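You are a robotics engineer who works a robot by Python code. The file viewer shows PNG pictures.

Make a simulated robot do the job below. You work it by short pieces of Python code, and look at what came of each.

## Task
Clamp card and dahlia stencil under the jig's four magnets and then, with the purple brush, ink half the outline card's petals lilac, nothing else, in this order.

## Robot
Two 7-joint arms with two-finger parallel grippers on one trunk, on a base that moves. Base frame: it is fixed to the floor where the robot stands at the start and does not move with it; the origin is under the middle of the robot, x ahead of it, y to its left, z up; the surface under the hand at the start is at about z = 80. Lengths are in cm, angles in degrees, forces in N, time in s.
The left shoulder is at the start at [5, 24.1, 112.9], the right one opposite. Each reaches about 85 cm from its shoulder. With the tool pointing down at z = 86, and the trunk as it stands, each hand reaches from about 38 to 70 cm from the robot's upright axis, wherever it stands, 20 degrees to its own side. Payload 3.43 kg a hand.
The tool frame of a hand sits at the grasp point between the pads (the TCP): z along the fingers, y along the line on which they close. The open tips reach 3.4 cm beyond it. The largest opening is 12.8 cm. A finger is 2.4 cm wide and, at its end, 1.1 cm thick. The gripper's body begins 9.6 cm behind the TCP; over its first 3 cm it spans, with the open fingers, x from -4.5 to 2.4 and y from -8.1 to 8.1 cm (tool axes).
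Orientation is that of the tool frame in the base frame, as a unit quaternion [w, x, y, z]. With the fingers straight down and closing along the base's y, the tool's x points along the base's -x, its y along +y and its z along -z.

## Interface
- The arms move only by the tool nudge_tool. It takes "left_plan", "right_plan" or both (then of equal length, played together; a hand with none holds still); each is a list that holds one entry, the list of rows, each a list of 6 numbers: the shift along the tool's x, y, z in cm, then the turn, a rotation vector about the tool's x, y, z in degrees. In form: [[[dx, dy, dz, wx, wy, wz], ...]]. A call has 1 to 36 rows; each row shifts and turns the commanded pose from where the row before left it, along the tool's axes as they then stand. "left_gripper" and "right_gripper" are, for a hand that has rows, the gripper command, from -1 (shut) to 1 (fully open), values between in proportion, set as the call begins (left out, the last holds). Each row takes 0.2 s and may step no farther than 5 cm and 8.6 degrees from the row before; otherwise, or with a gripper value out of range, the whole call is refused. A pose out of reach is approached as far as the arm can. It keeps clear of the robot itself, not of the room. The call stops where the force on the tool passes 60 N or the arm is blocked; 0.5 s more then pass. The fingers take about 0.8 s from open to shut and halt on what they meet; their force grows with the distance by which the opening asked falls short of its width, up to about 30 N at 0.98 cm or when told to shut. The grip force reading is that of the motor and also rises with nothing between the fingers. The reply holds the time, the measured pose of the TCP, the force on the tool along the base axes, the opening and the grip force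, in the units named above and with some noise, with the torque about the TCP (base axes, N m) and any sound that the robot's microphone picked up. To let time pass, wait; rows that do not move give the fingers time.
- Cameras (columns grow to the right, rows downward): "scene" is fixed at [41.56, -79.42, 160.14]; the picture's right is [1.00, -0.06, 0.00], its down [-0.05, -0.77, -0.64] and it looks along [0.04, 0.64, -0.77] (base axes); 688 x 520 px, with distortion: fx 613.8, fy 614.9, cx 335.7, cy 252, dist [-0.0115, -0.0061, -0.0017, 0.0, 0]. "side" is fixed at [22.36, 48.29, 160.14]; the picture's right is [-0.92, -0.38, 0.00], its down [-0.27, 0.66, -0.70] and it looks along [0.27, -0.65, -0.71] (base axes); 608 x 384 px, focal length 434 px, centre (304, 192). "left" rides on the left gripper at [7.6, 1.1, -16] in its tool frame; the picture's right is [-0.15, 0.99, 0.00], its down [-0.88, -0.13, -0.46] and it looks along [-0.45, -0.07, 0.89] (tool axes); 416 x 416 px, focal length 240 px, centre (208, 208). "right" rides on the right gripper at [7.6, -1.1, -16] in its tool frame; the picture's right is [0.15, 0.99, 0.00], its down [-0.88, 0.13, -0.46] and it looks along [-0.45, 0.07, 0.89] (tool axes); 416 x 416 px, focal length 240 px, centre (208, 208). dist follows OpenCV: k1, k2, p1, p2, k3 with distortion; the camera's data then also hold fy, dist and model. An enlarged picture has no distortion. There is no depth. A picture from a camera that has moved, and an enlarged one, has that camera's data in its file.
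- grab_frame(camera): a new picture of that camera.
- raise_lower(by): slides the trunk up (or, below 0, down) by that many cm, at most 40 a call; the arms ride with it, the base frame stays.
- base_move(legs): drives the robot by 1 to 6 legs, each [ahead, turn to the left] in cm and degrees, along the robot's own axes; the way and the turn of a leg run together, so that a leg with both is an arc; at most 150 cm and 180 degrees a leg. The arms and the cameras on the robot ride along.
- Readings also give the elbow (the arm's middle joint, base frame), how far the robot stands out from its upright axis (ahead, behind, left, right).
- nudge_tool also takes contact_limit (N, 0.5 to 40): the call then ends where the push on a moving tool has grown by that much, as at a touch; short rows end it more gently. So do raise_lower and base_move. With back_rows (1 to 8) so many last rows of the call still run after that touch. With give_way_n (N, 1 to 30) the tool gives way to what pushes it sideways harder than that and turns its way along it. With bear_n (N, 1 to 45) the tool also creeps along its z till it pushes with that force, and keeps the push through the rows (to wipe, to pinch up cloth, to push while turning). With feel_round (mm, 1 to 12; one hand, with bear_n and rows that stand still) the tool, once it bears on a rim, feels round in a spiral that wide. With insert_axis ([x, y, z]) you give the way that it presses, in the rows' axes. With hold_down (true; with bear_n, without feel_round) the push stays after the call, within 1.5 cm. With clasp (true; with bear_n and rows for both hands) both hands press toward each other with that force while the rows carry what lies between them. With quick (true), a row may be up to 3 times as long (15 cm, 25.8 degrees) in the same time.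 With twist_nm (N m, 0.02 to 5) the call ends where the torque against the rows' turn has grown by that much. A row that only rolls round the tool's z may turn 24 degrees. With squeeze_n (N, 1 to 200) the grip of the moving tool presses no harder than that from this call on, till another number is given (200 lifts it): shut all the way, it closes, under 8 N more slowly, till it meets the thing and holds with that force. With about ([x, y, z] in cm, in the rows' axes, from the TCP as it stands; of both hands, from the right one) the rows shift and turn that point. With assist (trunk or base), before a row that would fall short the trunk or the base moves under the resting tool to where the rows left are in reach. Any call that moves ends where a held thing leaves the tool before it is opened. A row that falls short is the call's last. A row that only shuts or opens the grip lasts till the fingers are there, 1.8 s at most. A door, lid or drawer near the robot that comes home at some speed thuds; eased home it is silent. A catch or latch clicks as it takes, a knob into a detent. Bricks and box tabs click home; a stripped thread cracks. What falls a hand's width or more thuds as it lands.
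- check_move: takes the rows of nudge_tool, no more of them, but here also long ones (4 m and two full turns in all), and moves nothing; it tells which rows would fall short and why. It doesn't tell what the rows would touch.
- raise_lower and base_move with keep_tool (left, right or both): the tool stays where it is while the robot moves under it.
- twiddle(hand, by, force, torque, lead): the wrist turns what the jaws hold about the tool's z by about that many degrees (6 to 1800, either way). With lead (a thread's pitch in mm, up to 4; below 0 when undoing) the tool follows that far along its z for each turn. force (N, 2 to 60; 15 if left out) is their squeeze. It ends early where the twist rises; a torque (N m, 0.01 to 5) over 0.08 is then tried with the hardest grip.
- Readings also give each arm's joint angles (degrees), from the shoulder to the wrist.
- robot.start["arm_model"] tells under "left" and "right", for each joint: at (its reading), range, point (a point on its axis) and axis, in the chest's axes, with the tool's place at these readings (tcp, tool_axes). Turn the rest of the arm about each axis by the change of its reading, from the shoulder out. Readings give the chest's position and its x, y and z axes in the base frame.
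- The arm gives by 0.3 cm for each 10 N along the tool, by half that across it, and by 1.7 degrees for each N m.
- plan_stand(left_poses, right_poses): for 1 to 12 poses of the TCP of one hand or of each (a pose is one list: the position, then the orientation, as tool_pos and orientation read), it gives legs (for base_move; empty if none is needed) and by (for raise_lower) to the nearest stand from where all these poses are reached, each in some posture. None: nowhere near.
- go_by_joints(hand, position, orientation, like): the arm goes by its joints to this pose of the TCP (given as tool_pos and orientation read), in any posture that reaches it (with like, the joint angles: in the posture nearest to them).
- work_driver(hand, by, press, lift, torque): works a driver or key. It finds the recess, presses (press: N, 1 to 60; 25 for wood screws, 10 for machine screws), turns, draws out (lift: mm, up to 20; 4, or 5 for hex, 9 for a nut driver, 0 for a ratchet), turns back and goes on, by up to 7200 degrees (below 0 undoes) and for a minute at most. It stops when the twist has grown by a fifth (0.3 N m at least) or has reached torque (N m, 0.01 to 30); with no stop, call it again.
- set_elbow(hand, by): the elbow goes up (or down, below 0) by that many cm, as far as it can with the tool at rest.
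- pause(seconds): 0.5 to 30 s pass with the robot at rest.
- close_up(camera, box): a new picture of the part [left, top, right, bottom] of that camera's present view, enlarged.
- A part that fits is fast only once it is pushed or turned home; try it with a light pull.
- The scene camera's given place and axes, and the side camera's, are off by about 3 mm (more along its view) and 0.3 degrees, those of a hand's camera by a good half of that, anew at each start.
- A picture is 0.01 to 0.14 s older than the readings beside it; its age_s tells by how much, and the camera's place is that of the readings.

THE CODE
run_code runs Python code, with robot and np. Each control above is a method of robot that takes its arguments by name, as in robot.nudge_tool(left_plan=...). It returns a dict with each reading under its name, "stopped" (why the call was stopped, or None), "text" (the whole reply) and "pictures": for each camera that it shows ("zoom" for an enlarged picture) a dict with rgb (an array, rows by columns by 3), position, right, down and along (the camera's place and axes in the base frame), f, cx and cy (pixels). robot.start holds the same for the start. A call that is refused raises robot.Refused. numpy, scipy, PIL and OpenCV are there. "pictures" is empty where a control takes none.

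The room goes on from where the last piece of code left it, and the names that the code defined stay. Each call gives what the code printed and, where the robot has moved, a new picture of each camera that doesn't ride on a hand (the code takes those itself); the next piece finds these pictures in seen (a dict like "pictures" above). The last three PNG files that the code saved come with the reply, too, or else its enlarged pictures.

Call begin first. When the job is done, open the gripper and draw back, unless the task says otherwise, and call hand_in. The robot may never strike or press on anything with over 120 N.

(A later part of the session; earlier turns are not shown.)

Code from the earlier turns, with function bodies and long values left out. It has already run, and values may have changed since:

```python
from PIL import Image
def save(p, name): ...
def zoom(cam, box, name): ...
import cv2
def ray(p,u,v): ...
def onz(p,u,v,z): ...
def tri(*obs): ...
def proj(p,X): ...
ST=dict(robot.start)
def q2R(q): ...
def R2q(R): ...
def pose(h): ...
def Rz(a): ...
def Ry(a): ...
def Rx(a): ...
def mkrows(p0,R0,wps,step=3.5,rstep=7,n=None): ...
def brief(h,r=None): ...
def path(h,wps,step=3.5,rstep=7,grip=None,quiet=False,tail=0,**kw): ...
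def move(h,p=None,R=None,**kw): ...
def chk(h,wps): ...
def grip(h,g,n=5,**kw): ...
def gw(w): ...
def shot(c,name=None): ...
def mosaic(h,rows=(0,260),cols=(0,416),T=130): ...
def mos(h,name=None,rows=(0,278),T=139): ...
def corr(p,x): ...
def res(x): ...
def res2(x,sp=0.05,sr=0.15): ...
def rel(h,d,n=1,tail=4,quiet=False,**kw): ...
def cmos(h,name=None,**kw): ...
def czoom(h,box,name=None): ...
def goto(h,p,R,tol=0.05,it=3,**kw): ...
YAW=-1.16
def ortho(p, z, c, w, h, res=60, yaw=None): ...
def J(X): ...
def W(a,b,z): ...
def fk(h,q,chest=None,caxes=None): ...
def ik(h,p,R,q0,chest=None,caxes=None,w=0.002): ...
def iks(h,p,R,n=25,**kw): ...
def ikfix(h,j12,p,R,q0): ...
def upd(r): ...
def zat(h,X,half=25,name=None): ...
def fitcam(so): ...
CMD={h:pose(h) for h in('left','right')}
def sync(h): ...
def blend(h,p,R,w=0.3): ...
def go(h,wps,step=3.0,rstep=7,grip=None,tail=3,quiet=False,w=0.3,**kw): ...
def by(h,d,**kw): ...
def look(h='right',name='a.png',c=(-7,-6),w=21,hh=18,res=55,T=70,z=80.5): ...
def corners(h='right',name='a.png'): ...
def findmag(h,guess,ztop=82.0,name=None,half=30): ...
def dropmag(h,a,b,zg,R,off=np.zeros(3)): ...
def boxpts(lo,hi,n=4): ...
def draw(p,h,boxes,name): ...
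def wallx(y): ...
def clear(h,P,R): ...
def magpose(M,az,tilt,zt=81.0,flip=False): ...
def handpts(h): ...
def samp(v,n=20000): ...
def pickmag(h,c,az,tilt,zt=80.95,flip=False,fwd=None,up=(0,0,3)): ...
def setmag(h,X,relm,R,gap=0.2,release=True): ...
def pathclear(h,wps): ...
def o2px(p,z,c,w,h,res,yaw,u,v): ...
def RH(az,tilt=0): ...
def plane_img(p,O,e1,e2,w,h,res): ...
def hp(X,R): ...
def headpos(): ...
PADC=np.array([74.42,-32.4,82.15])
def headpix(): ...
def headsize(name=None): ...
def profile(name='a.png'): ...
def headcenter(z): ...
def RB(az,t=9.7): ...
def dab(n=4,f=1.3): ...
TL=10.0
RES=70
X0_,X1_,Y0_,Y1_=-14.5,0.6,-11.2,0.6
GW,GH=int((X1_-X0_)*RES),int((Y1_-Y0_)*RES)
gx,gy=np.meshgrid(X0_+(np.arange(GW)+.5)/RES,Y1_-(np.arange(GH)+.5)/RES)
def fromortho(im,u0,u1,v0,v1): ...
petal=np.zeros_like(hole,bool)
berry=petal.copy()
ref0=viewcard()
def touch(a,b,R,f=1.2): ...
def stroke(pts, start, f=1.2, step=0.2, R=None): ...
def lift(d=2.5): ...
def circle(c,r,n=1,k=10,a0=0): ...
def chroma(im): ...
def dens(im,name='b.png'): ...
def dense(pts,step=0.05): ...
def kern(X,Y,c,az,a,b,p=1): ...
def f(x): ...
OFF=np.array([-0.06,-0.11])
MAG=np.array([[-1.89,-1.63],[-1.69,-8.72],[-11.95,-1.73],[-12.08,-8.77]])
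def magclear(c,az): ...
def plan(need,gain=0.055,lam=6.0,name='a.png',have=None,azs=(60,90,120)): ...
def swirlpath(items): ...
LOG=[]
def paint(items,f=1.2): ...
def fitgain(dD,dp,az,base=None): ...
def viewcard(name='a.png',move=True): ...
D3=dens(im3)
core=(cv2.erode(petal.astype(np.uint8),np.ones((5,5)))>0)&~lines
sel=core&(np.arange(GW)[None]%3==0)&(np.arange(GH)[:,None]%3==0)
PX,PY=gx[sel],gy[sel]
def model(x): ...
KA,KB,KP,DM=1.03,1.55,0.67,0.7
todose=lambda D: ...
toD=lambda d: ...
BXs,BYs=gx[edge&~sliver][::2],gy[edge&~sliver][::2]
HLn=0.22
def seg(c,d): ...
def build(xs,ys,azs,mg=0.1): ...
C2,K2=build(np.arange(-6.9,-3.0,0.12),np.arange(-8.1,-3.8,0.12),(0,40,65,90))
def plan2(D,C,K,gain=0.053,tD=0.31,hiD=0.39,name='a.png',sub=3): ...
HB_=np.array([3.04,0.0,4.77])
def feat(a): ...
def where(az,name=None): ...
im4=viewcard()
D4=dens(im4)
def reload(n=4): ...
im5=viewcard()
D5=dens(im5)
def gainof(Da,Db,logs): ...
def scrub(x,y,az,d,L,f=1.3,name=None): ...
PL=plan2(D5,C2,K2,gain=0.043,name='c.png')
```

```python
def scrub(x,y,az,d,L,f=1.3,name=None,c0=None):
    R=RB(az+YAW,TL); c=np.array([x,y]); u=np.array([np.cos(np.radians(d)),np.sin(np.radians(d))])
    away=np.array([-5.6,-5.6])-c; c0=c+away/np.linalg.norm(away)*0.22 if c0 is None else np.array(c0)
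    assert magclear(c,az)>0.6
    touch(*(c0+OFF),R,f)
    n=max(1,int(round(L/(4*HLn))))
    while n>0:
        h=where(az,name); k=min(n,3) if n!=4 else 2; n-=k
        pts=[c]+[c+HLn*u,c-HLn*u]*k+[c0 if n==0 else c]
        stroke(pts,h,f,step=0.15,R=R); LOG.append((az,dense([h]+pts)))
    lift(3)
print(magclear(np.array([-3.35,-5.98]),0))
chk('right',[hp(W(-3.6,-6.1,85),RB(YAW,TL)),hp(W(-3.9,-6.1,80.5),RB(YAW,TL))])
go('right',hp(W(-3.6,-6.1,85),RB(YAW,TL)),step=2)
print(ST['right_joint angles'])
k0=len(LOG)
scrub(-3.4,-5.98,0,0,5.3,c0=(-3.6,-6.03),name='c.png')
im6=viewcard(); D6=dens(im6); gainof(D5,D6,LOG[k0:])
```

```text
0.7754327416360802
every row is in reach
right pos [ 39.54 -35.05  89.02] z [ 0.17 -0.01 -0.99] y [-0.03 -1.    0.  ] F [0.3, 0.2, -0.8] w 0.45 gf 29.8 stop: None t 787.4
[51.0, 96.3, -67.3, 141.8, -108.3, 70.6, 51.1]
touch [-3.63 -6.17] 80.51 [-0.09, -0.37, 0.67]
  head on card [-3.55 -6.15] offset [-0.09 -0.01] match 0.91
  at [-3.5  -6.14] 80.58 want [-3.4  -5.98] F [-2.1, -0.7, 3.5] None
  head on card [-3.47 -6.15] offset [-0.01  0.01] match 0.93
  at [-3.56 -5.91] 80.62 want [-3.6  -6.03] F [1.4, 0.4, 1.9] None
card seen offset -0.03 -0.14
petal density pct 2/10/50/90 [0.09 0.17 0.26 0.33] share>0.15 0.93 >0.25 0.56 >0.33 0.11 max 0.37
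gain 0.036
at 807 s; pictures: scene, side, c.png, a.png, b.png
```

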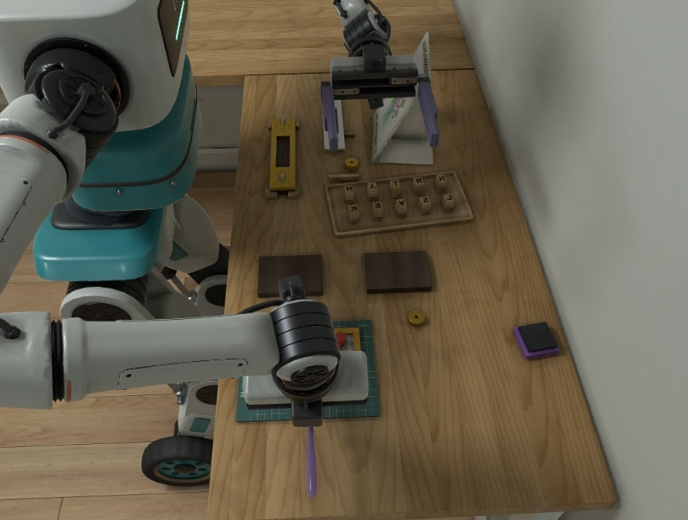

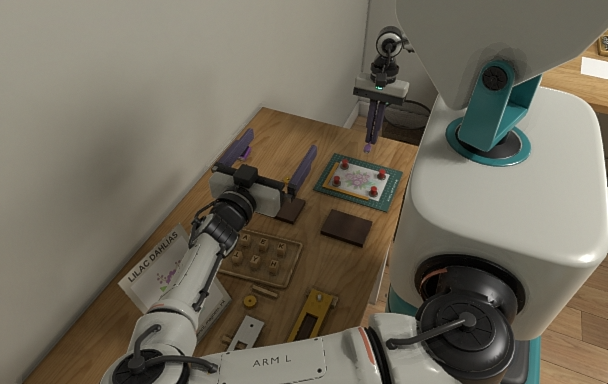

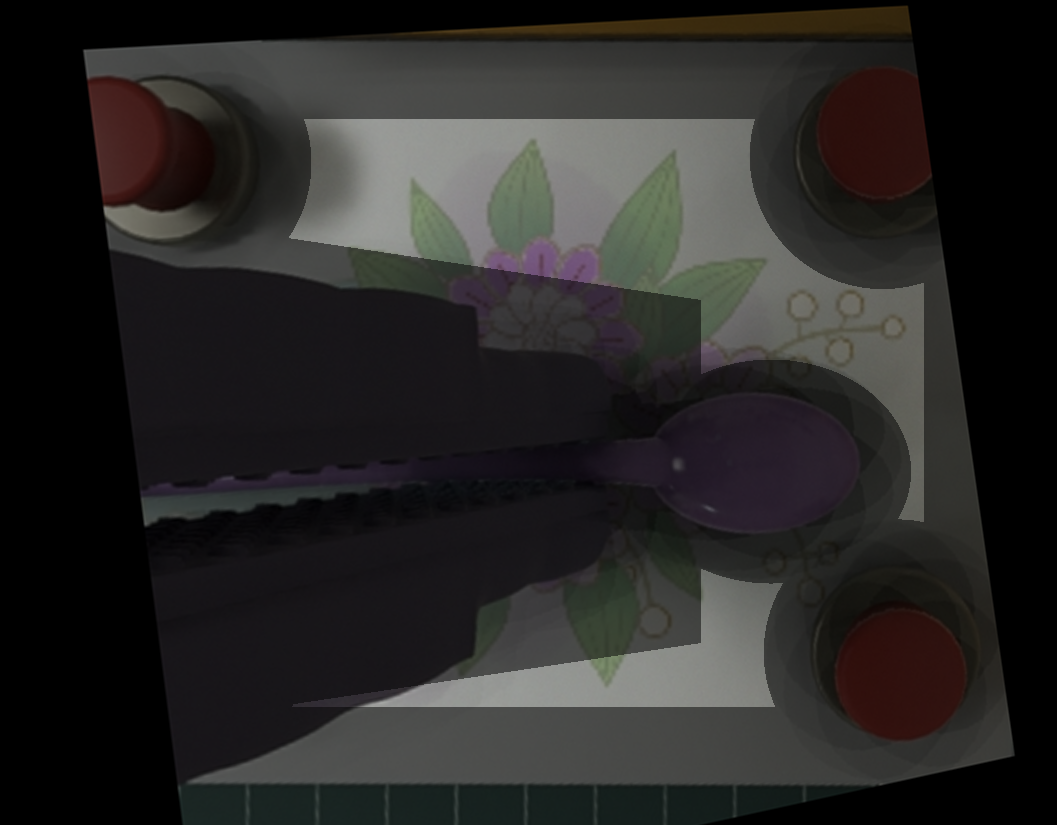

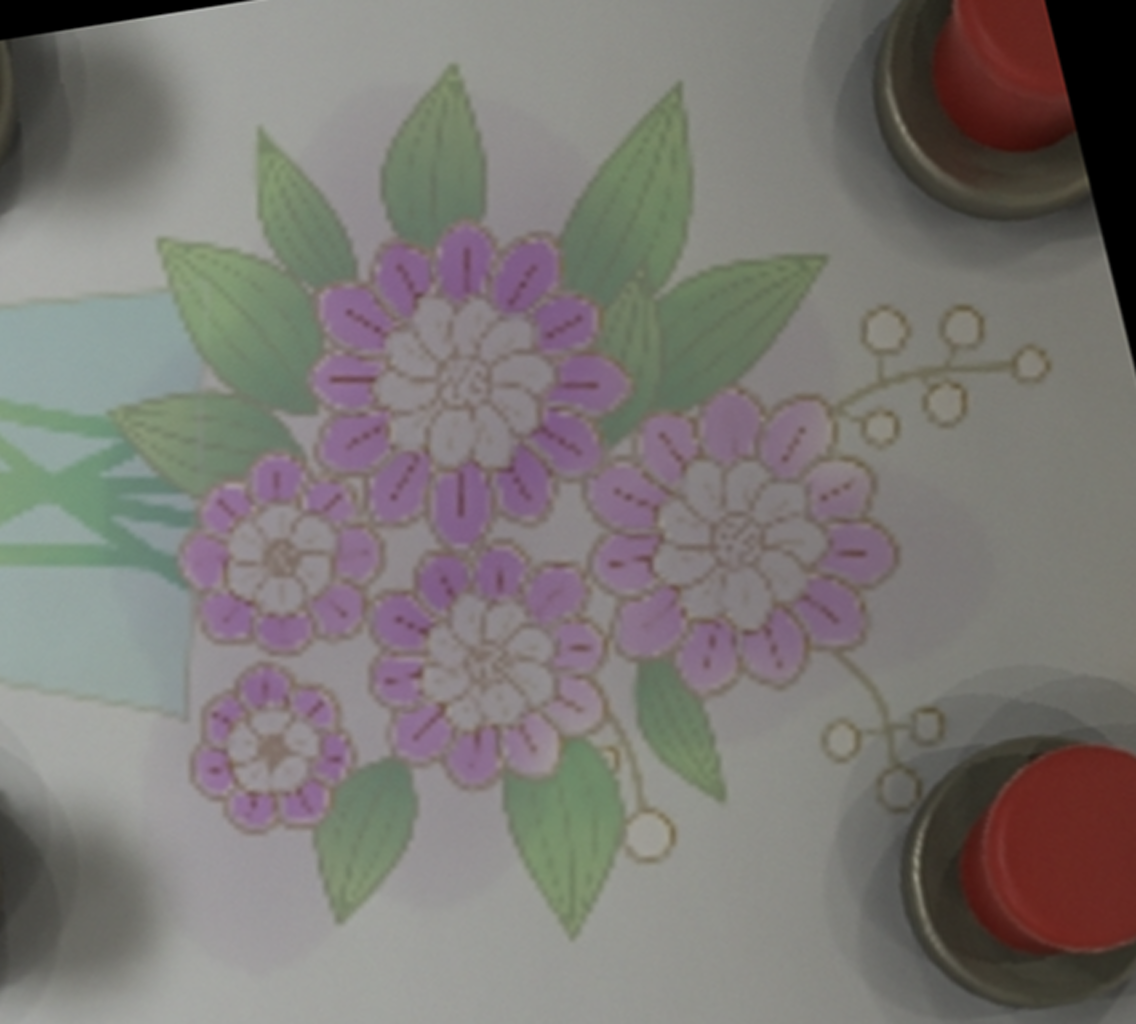

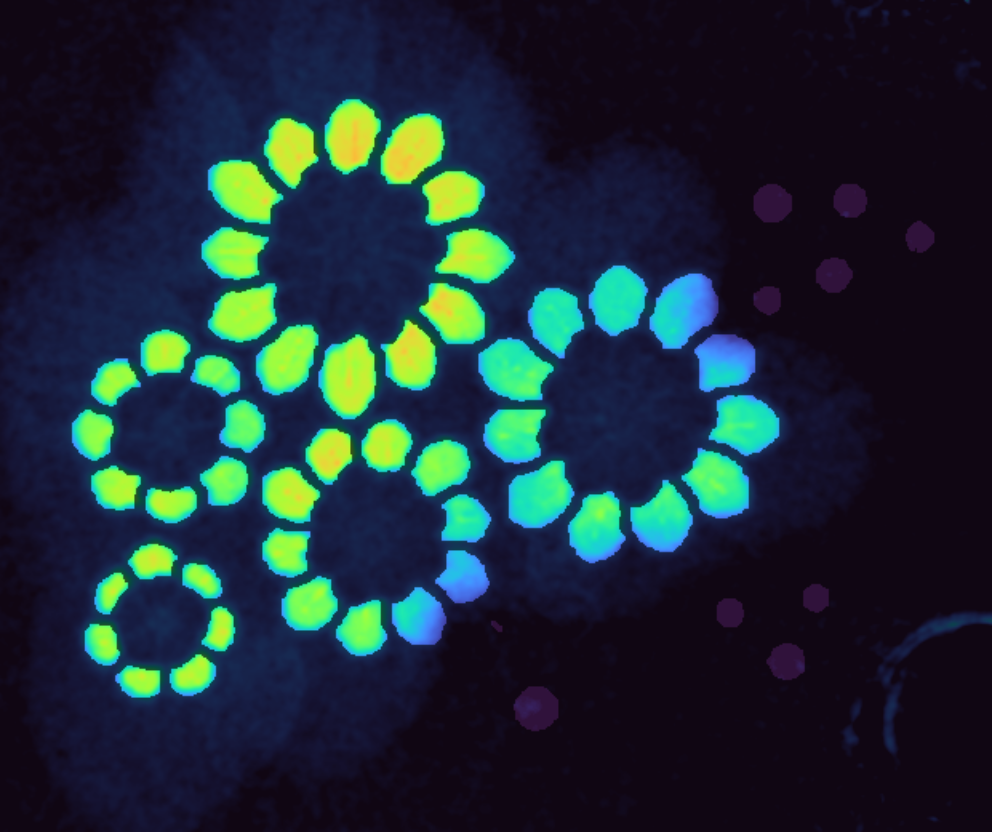

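```python
PL=plan2(D6,C2,K2,gain=0.04,tD=0.32,hiD=0.41,name=None); print(PL)
k0=len(LOG)
scrub(-4.28,-5.9,65,135,4.4)
scrub(-4.5,-4.9,65,90,5.3)
scrub(-6.78,-7.6,65,90,4.4)
scrub(-5.94,-6.25,65,45,2.6)
im7=viewcard(); D7=dens(im7); gainof(D6,D7,LOG[k0:])
```

```text
13 37.2 pred pct 0.5/2/10/50/98 [0.2  0.23 0.28 0.36 0.42]
[[ -4.26  -5.94  65.   135.     4.85]
 [ -6.78  -7.5   65.    45.     6.24]
 [ -4.5   -4.86  65.    90.     4.37]
 [ -6.9   -5.82   0.   135.     3.27]
 [ -3.3   -5.94   0.     0.     3.16]
 [ -4.86  -4.62   0.    90.     3.51]
 [ -6.9   -3.9   65.     0.     2.49]
 [ -6.06  -6.42  65.    45.     2.72]
 [ -4.02  -6.18  40.     0.     2.26]
 [ -5.1   -6.18  40.     0.     1.18]
 [ -6.9   -4.74   0.    45.     1.64]
 [ -4.62  -5.34   0.   135.     0.83]
 [ -5.22  -6.42   0.     0.     0.63]]
touch [-4.49 -5.96] 80.53 [0.13, -0.25, 1.11]
  head on card [-4.43 -5.83] offset [-0.07 -0.13] match 0.84
  at [-4.32 -6.08] 80.52 want [-4.28 -5.9 ] F [-0.3, 0.3, 0.1] None
  head on card [-4.38 -6.02] offset [ 0.04 -0.07] match 0.84
  at [-4.45 -5.86] 80.55 want [-4.49 -5.85] F [0.1, 0.2, 1.7] None
touch [-4.74 -5.03] 80.58 [-0.12, -0.31, 1.24]
  head on card [-4.7 -4.9] offset [-0.06 -0.13] match 0.86
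  at [-4.56 -5.07] 80.43 want [-4.5 -4.9] F [-0.6, 0.3, 1.1] None
  head on card [-4.56 -4.9 ] offset [ 0.   -0.16] match 0.85
  at [-4.8 -5.1] 80.55 want [-4.69 -5.02] F [0.5, -0.3, 1.1] None
touch [-6.66 -7.53] 80.45 [0.24, 0.03, 0.76]
  head on card [-6.69 -7.41] offset [ 0.01 -0.11] match 0.83
  at [-6.76 -7.78] 80.43 want [-6.78 -7.6 ] F [0.1, 0.3, 1.5] None
  head on card [-6.65 -7.63] offset [-0.11 -0.1 ] match 0.82
  at [-6.8  -7.46] 80.47 want [-6.67 -7.41] F [0.8, -0.3, 0.5] None
touch [-5.76 -6.16] 80.52 [0.02, 0.04, 0.39]
  head on card [-5.7  -6.09] offset [-0.06 -0.07] match 0.86
  at [-6.   -6.14] 80.47 want [-5.84 -6.06] F [0.2, -0.2, 0.2] None
card seen offset 0.02 -0.21
petal density pct 2/10/50/90 [0.18 0.24 0.31 0.36] share>0.15 0.99 >0.25 0.86 >0.33 0.31 max 0.4
gain 0.039
at 867 s; pictures: scene, side, a.png, b.png
```

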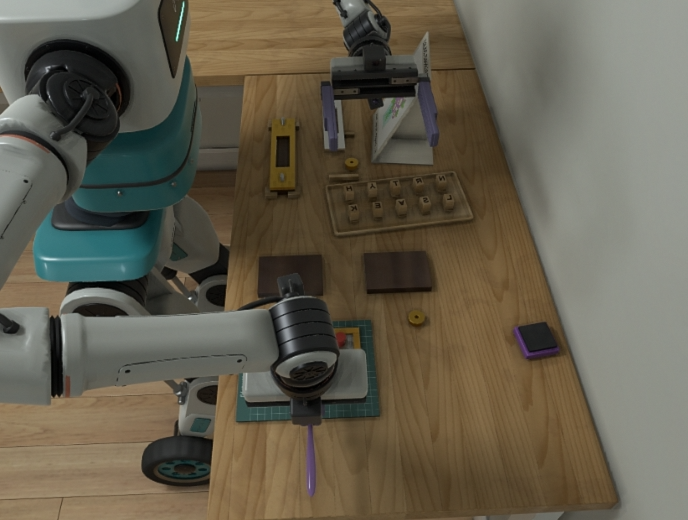

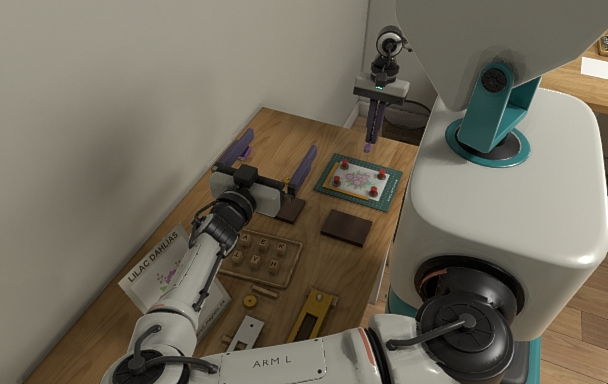

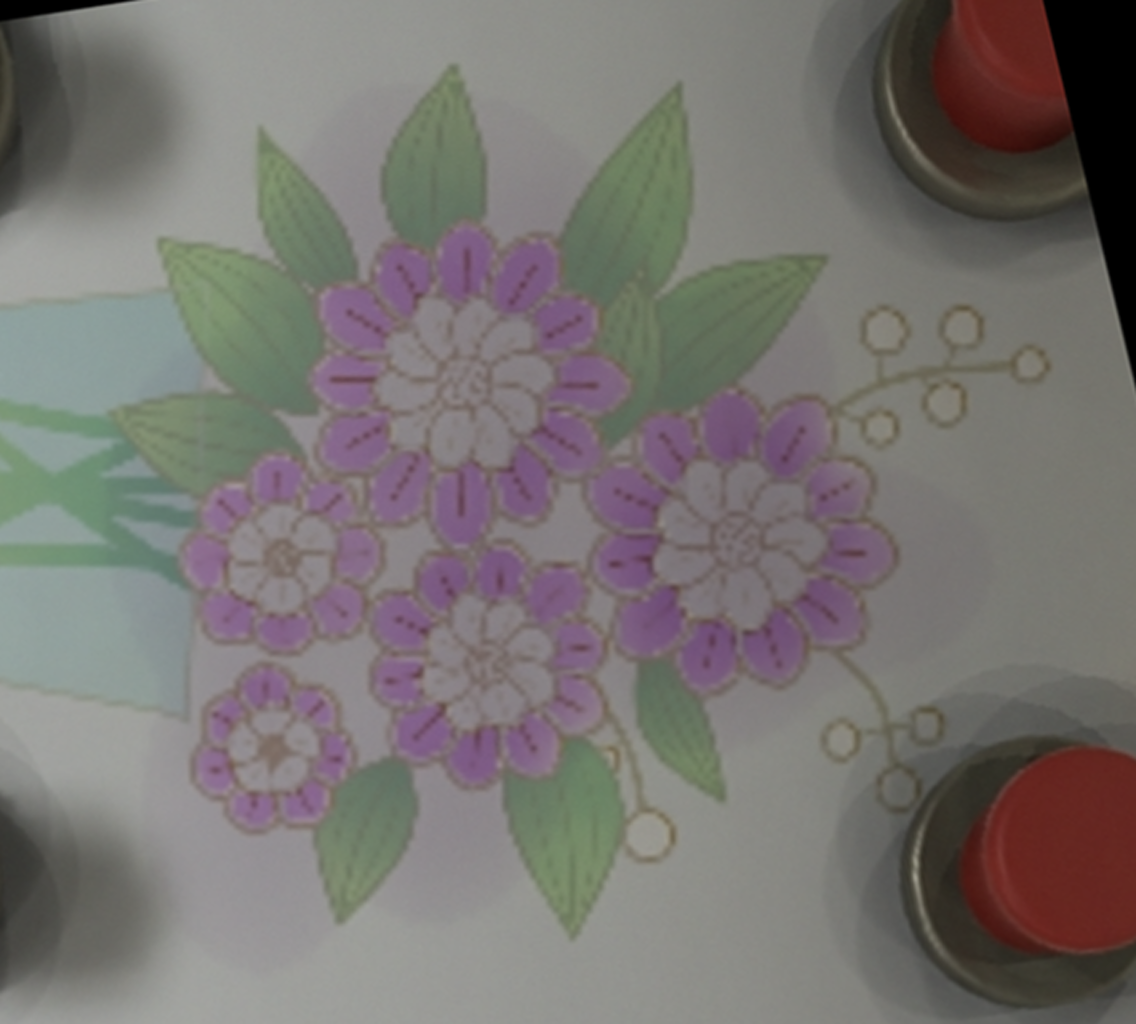

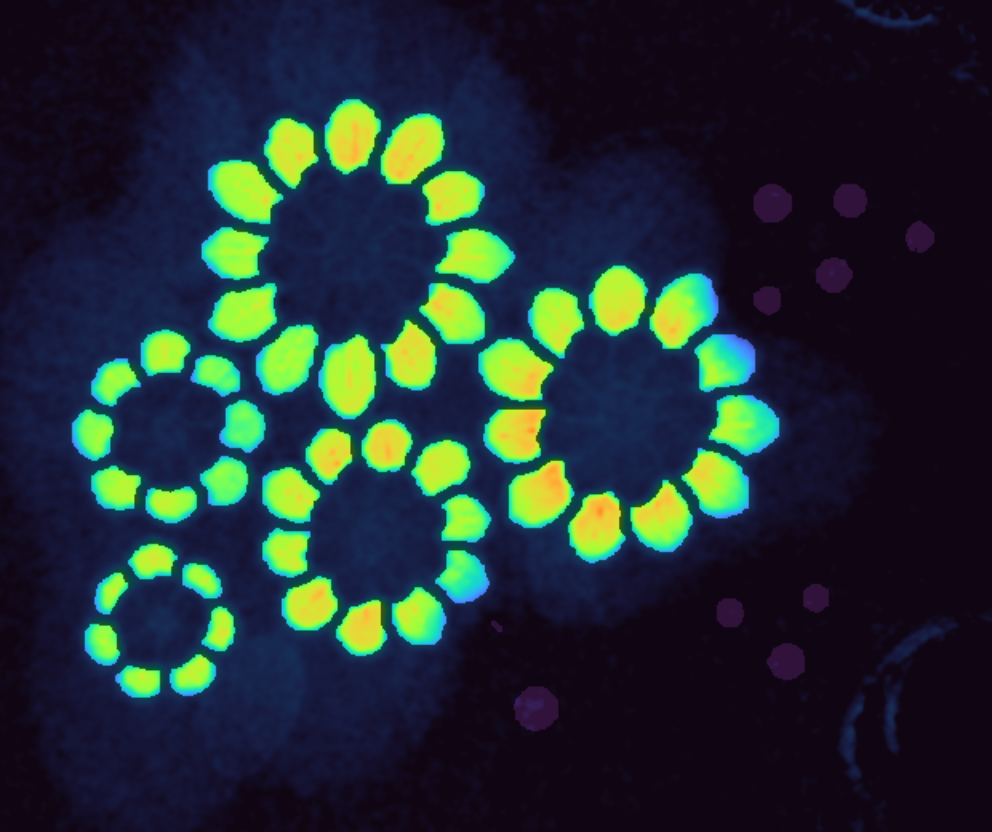

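```python
import inspect
im=viewcard(); D=dens(im)
print(pose('right'), pose('left'))
```

```text
card seen offset -0.04 -0.23
petal density pct 2/10/50/90 [0.18 0.24 0.3  0.36] share>0.15 0.99 >0.25 0.86 >0.33 0.29 max 0.4
(array([ 40.22, -45.46,  89.13]), Rotation.from_matrix(array([[ 0.02,  1.  ,  0.  ],
                            [ 0.98, -0.02,  0.17],
                            [ 0.17,  0.  , -0.98]]))) (array([ 52.19, -10.86, 105.13]), Rotation.from_matrix(array([[ 0.,  1.,  0.],
                            [ 0.,  0., -1.],
                            [-1.,  0., -0.]])))
at 869 s; pictures: scene, side, a.png, b.png
```

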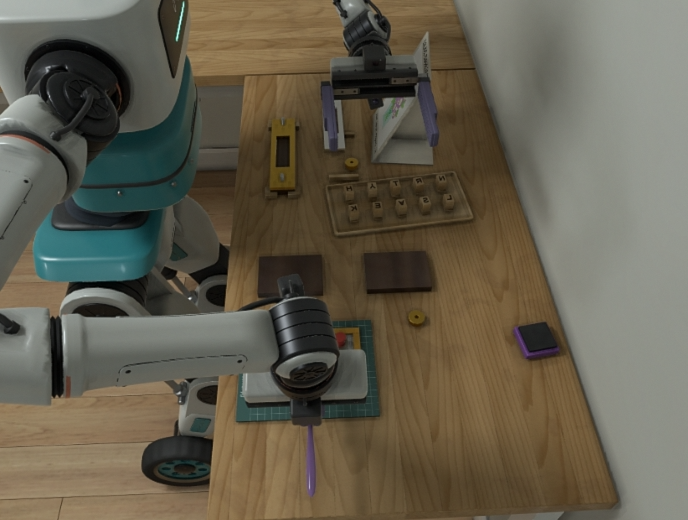

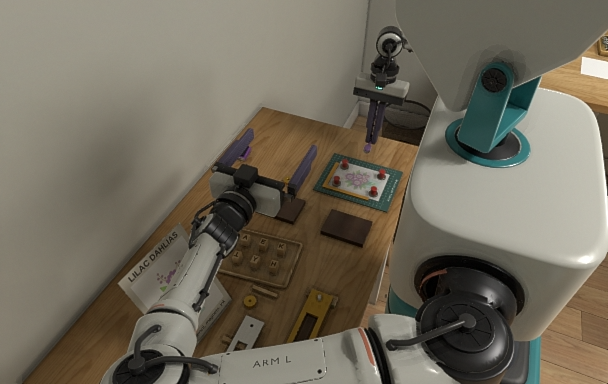

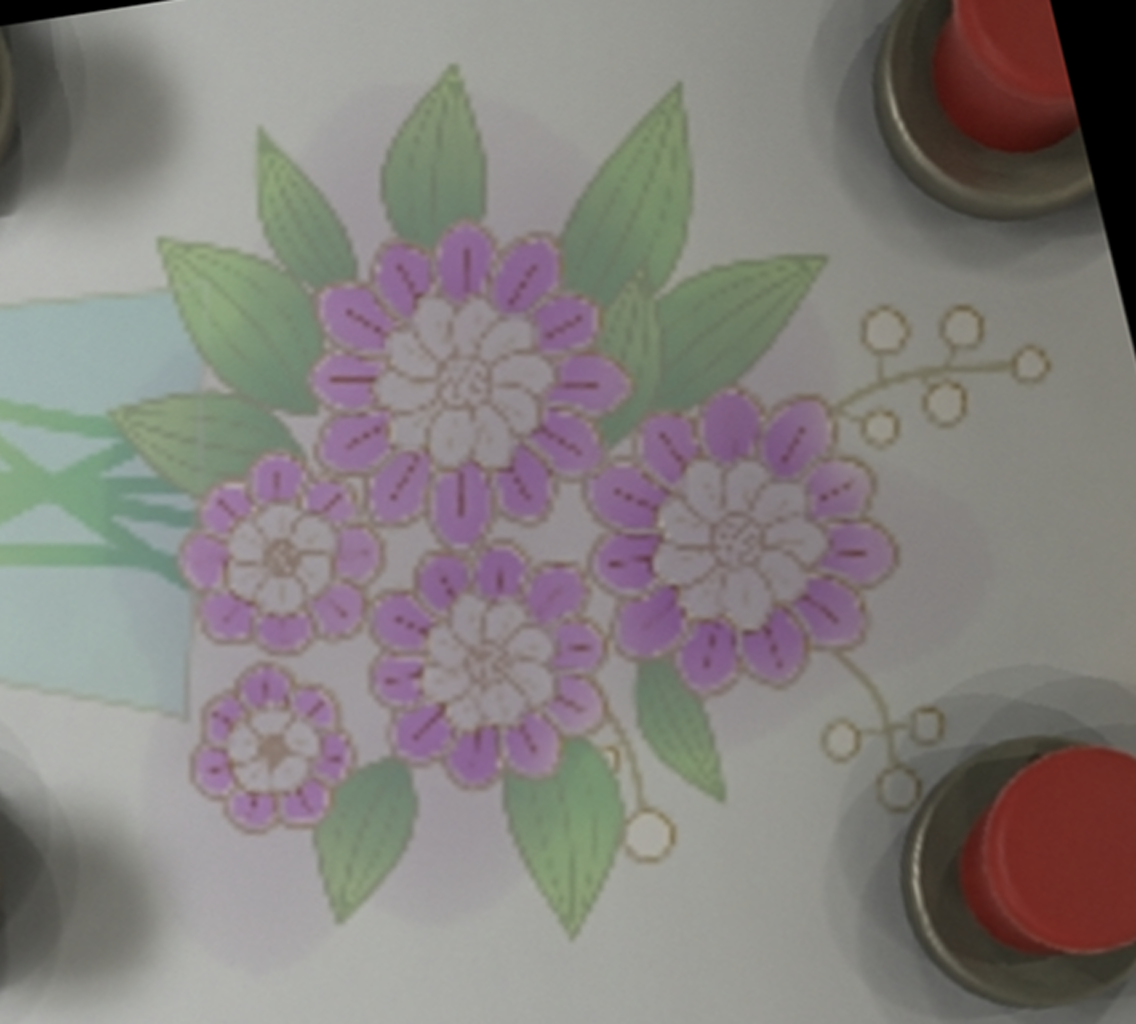

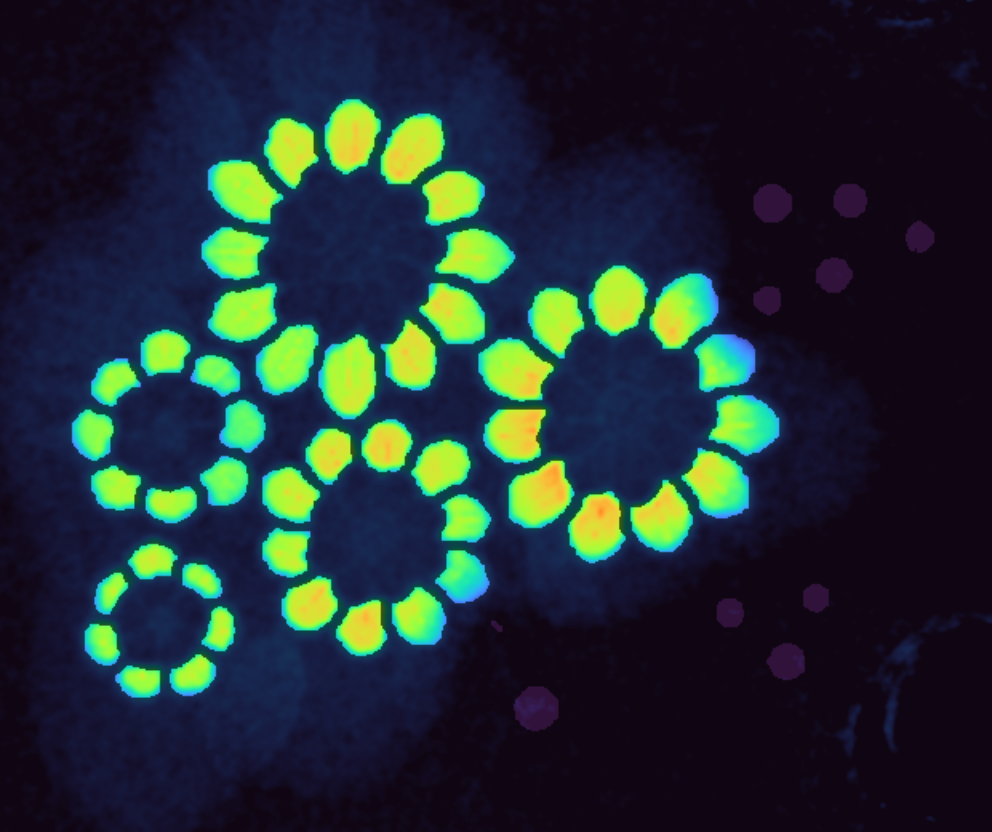

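```python
print(KA,KB,HLn,OFF, petal.sum()/RES**2, berry.sum()/RES**2)
czoom('side',[110,220,240,350],'a.png')
```

```text
1.03 1.55 0.22 [-0.06 -0.11] 8.740204081632653 0.6691836734693878
at 869 s; pictures: a.png
```

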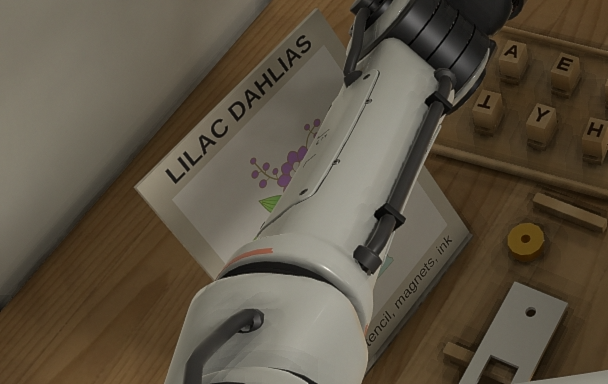

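```python
def margin(x,y,az,d,c0=None):
    c=np.array([x,y]); u=np.array([np.cos(np.radians(d)),np.sin(np.radians(d))])
    pts=dense([c+HLn*u,c-HLn*u]+([np.array(c0)] if c0 is not None else []))
    for m in np.arange(0,0.6,0.02):
        if kern(BXs,BYs,pts,az,KA+m,KB+m).max()>0: return m
    return 0.6
weak=core&(D<0.22)
lab,n=__import__('scipy.ndimage').ndimage.label(weak)
for i in range(1,n+1):
    m=lab==i
    if m.sum()>15: print('weak',gx[m].mean().round(2),gy[m].mean().round(2),'area mm2',(m.sum()/RES**2*100).round(1),'min',D[m].min().round(2))
lb,n=__import__('scipy.ndimage').ndimage.label(berry)
for i in range(1,n+1):
    m=lb==i; print('bud',gx[m].mean().round(2),gy[m].mean().round(2),'r',np.sqrt(m.sum()/np.pi).round(1)/RES,'D',np.median(D[m]).round(3))
for s in [(-3.35,-5.95,0,0),(-5.1,-6.2,40,0),(-6.06,-6.42,65,45)]:
    print(s,margin(*s),magclear(np.array(s[:2]),s[2]))
print(len(LOG)); 
for az,p in LOG[-10:]: print(az,p.mean(0).round(2),len(p))
```

```text
weak -8.03 -3.57 area mm2 0.4 min 0.18
weak -3.63 -4.63 area mm2 4.1 min 0.11
weak -3.37 -5.13 area mm2 6.6 min 0.09
weak -3.11 -5.76 area mm2 4.1 min 0.15
weak -9.21 -5.9 area mm2 0.9 min 0.16
weak -3.37 -6.47 area mm2 2.0 min 0.13
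weak -8.02 -6.41 area mm2 0.4 min 0.16
weak -5.74 -7.2 area mm2 4.5 min 0.12
weak -6.06 -7.6 area mm2 1.9 min 0.15
weak -9.13 -7.72 area mm2 0.3 min 0.17
bud -3.03 -3.79 r 0.17428571428571427 D -0.007
bud -2.34 -3.76 r 0.15285714285714286 D -0.005
bud -1.72 -4.09 r 0.13142857142857142 D -0.007
bud -2.48 -4.43 r 0.15857142857142856 D -0.004
bud -3.07 -4.65 r 0.12571428571428572 D -0.007
bud -2.64 -7.31 r 0.12285714285714285 D -0.008
bud -3.41 -7.44 r 0.13 D -0.007
bud -5.49 -7.56 r 0.04428571428571429 D -0.003
bud -2.9 -7.88 r 0.1657142857142857 D -0.006
bud -5.14 -8.3 r 0.19857142857142857 D 0.001
(-3.35, -5.95, 0, 0) 0.16 0.8030817504690082
(-5.1, -6.2, 40, 0) 0.6 1.0479232967962706
(-6.06, -6.42, 65, 45) 0.6 2.1928199628699896
14
65 [-4.61 -4.75] 113
0 [-3.41 -5.99] 57
0 [-3.4  -5.99] 53
65 [-4.28 -5.9 ] 56
65 [-4.3  -5.91] 42
65 [-4.51 -4.9 ] 57
65 [-4.51 -4.9 ] 54
65 [-6.78 -7.59] 57
65 [-6.76 -7.59] 42
65 [-5.93 -6.23] 63
at 869 s; pictures: none, as the robot has not moved
```

```python
print(C2.shape,K2.shape, np.unique(C2[:,2]), np.unique(C2[:,3]))
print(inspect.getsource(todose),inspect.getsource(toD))
mer=plan2(D,C2,K2,gain=0.039,tD=0.28,hiD=0.42)
for m in mer: print(m.round(2),margin(*m[:4]),magclear(m[:2],m[2]).round(2))
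```

```text
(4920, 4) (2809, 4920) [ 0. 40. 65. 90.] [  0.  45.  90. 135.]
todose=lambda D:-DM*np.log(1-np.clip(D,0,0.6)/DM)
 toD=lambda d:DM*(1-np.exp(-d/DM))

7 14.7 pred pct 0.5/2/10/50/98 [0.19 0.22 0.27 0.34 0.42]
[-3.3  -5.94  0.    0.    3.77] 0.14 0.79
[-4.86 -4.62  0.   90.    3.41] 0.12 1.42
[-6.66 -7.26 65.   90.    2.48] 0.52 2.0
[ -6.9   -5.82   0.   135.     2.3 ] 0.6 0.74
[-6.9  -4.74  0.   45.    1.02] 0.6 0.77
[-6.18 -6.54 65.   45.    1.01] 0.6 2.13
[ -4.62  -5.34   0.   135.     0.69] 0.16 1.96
at 869 s; pictures: a.png
```

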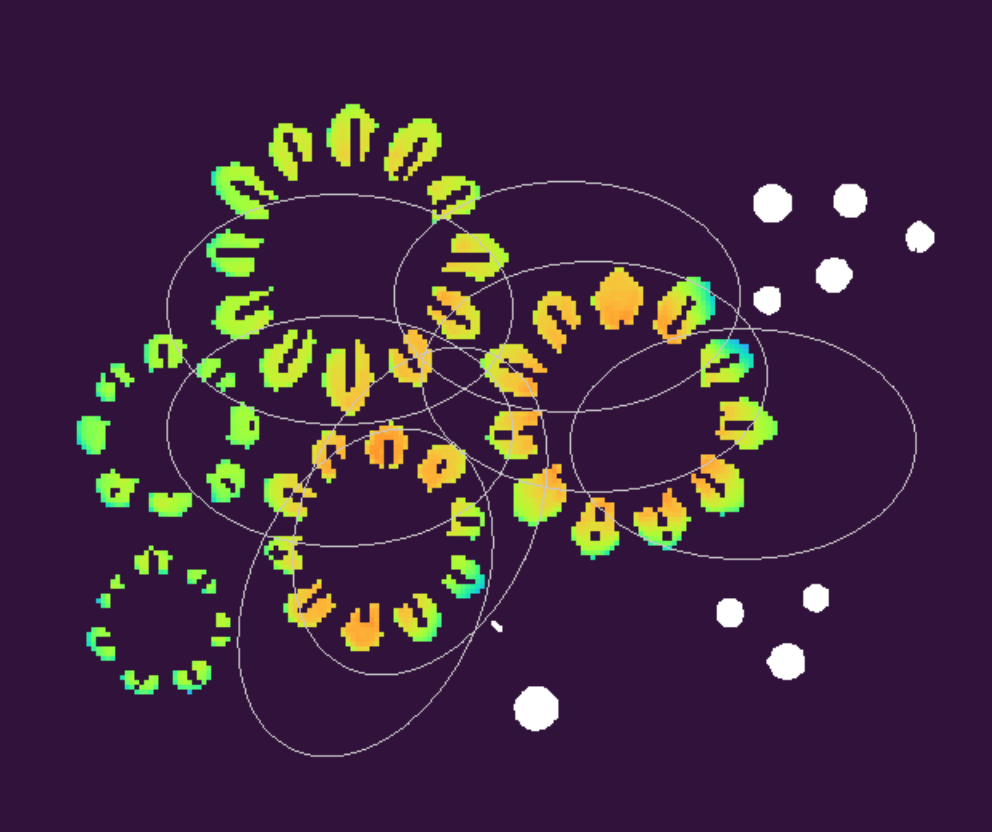

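```python
D8=D.copy()
go('right',hp(W(-3.6,-6.1,85),RB(YAW,TL)),step=2,quiet=True)
scrub(-3.33,-5.93,0,0,4,c0=(-3.6,-6.03))
scrub(-4.88,-4.66,0,90,2.6)
im=viewcard(); D=dens(im)
def buds(D):
    lb,n=__import__('scipy.ndimage').ndimage.label(berry)
    print('buds max',[float(np.percentile(D[lb==i],95).round(2)) for i in range(1,n+1)])
buds(D)
```

```text
touch [-3.7 -6.1] 80.46 [0.02, -0.31, 0.98]
  head on card [-3.61 -6.03] offset [-0.07 -0.07] match 0.89
  at [-3.56 -6.08] 80.48 want [-3.33 -5.93] F [-1.3, -1.2, 3.8] None
  head on card [-3.53 -6.11] offset [0.   0.04] match 0.91
  at [-3.51 -6.06] 80.46 want [-3.6  -6.03] F [-0.3, 0.4, 0.8] None
touch [-4.94 -4.93] 80.61 [0.05, -0.1, 0.7]
  head on card [-4.81 -4.9 ] offset [-0.14 -0.03] match 0.89
  at [-5.07 -4.81] 80.57 want [-5.01 -4.83] F [0.8, 0.2, 1.9] None
!! right hand out of reach, approached as far as the arm can: row 5 (row 5: joint 4 at its end (1 is at the shoulder); short by 0.7 cm and 0.0 degrees)
!! right hand out of reach, approached as far as the arm can: row 2 (row 2: joint 4 at its end (1 is at the shoulder); short by 1.2 cm and 0.0 degrees)
card seen offset -0.11 0.02
petal density pct 2/10/50/90 [0.13 0.15 0.32 0.38] share>0.15 0.91 >0.25 0.77 >0.33 0.40 max 0.52
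buds max [-0.0, 0.0, -0.0, -0.009999999776482582, -0.0, 0.0, 0.0, 0.009999999776482582, 0.0, 0.009999999776482582]
at 899 s; pictures: scene, side, a.png, b.png
```

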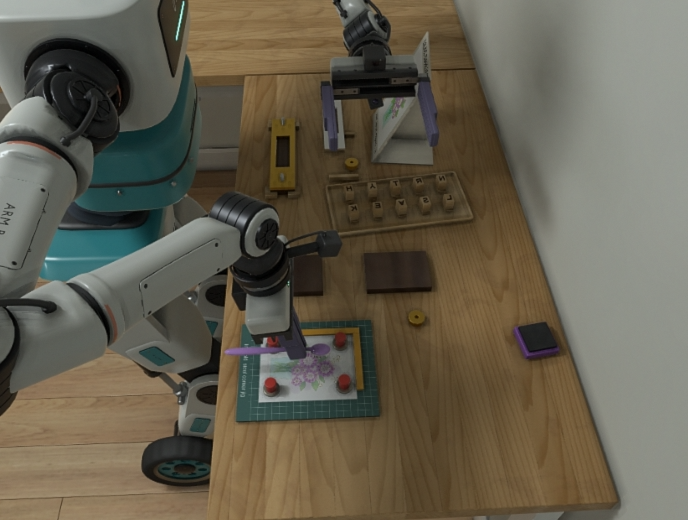

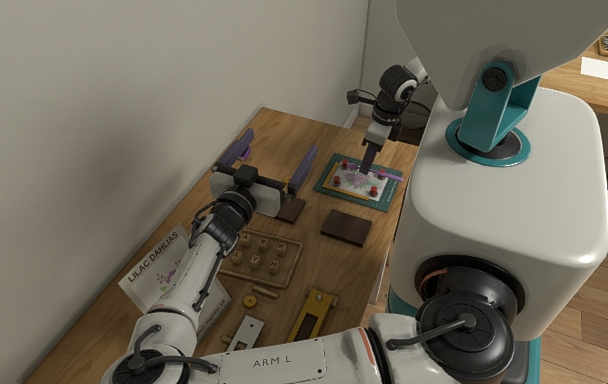

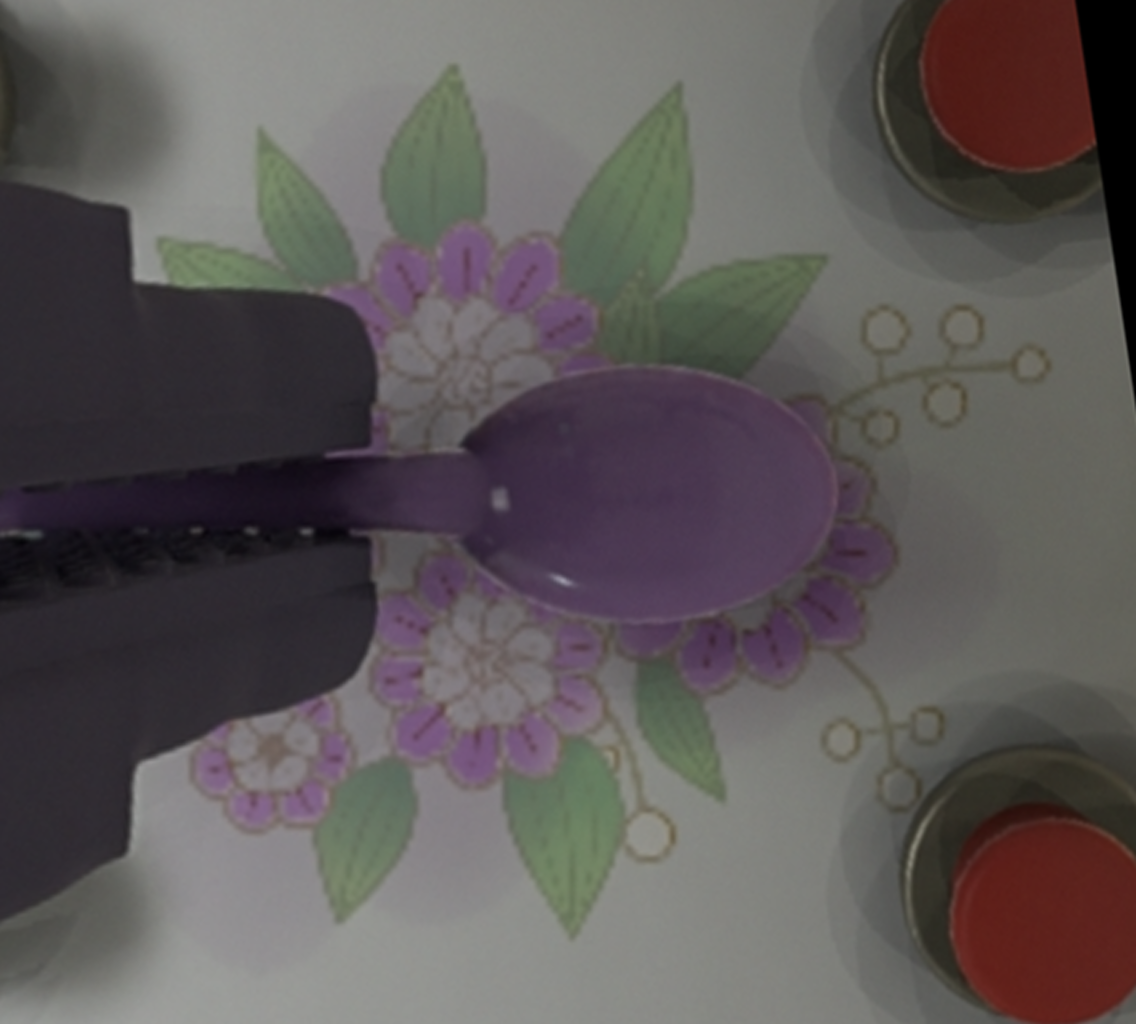

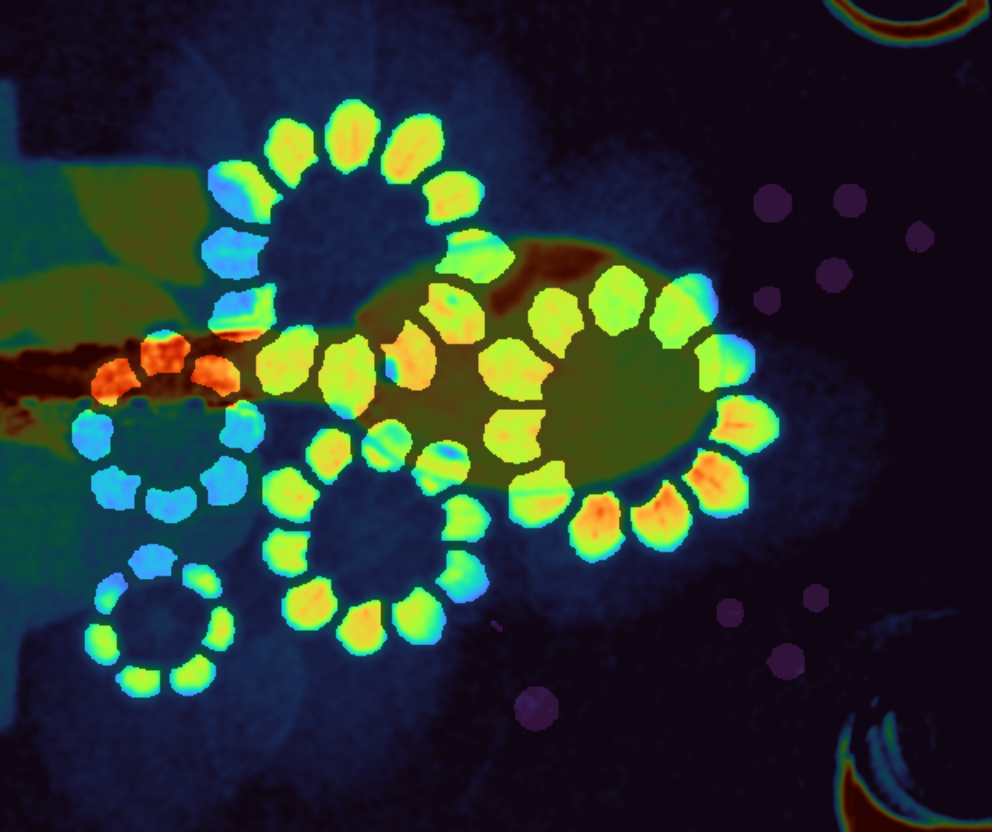

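```python
print(headpos(),J(headpos()),pose('right')[0])
print(ST['text'] if 'text' in ST else ST)
R=CMD['right'][1]; h=headpos()
print(chk('right',[hp(h+[1.0,-1.0,0.3],R),hp(W(-3.6,-6.1,85),R),hp(W(-6.5,-12.5,85.0),RB(90+YAW,TL))]))
```

```text
[ 42.1  -34.43  83.8 ] [-4.85 -5.18] [ 38.29 -34.35  87.98]
time_s: 898.5
left_tool_pos: [52.18, -10.86, 105.13]
left_orientation: [0.499, 0.502, 0.5, -0.499]
left_force: [-0.8, 0.9, 0.1]
left_ft_torque: [0.01, 0.0, -0.01]
left_gripper_width: 12.81
left_finger_force: 0.1
left_joint angles: [85.0, 32.8, -107.2, 103.7, 36.0, 24.5, 41.9]
left_elbow: [42.15, 39.12, 114.81]
right_tool_pos: [38.29, -34.35, 87.98]
right_orientation: [0.001, 0.996, -0.01, 0.086]
right_force: [0.3, 0.5, 0.2]
right_ft_torque: [0.01, 0.01, -0.01]
right_gripper_width: 0.45
right_finger_force: 30.2
right_joint angles: [38.4, 97.1, -58.9, 144.0, -111.7, 67.8, 54.4]
right_elbow: [14.54, -55.2, 120.01]
right hand out of reach, approached as far as the arm can: row 2 (row 2: joint 4 at its end (1 is at the shoulder); short by 1.2 cm and 0.0 degrees)
right joints allow a turn about the tool's z of: [110.0, -220.0]
trunk travel left (down, up): [-35.0, 5.1]
robot x, y, heading: [10.21, -0.2, 0.0]
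stands out: [50.2, 28.0, 45.8, 61.6]
chest position: [10.11, -0.14, 117.86]
chest axes: [[1.0, 0.0, 0.0], [0.0, 1.0, 0.0], [0.0, 0.0, 1.0]]
every row is in reach
{'stopped': None, 'text': 'every row is in reach', 'every row is in reach': '', 'pictures': {}}
at 899 s; pictures: scene, side
```

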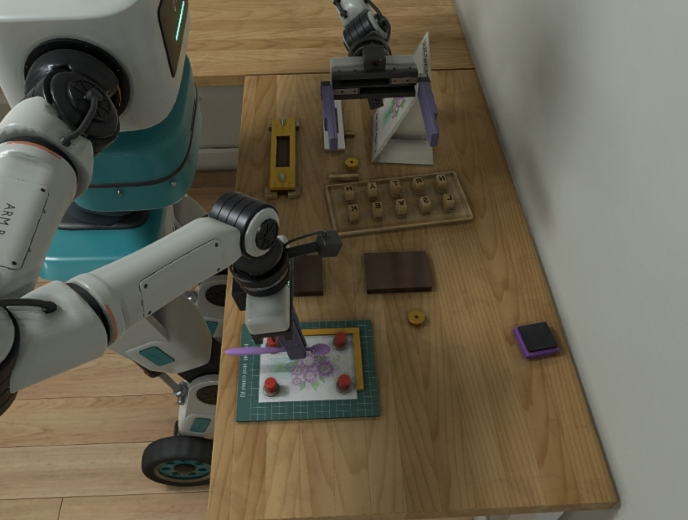

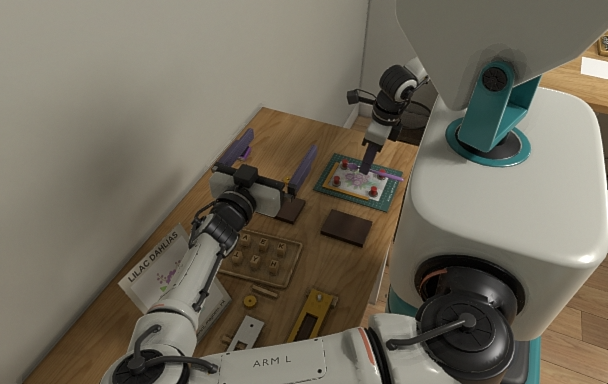

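```python
R=RB(YAW,TL); h=headpos()
go('right',[hp(h+[1.0,-1.0,0.3],R),hp(W(-3.6,-6.1,85),R)],step=1,quiet=True)
im=viewcard(); D=dens(im); buds(D)
```

```text
card seen offset 0.04 -0.1
petal density pct 2/10/50/90 [0.2  0.25 0.33 0.39] share>0.15 1.00 >0.25 0.91 >0.33 0.47 max 0.43
buds max [-0.0, 0.0, -0.0, 0.0, -0.0, 0.0, -0.0, -0.0, 0.0, 0.009999999776482582]
at 904 s; pictures: scene, side, a.png, b.png
```

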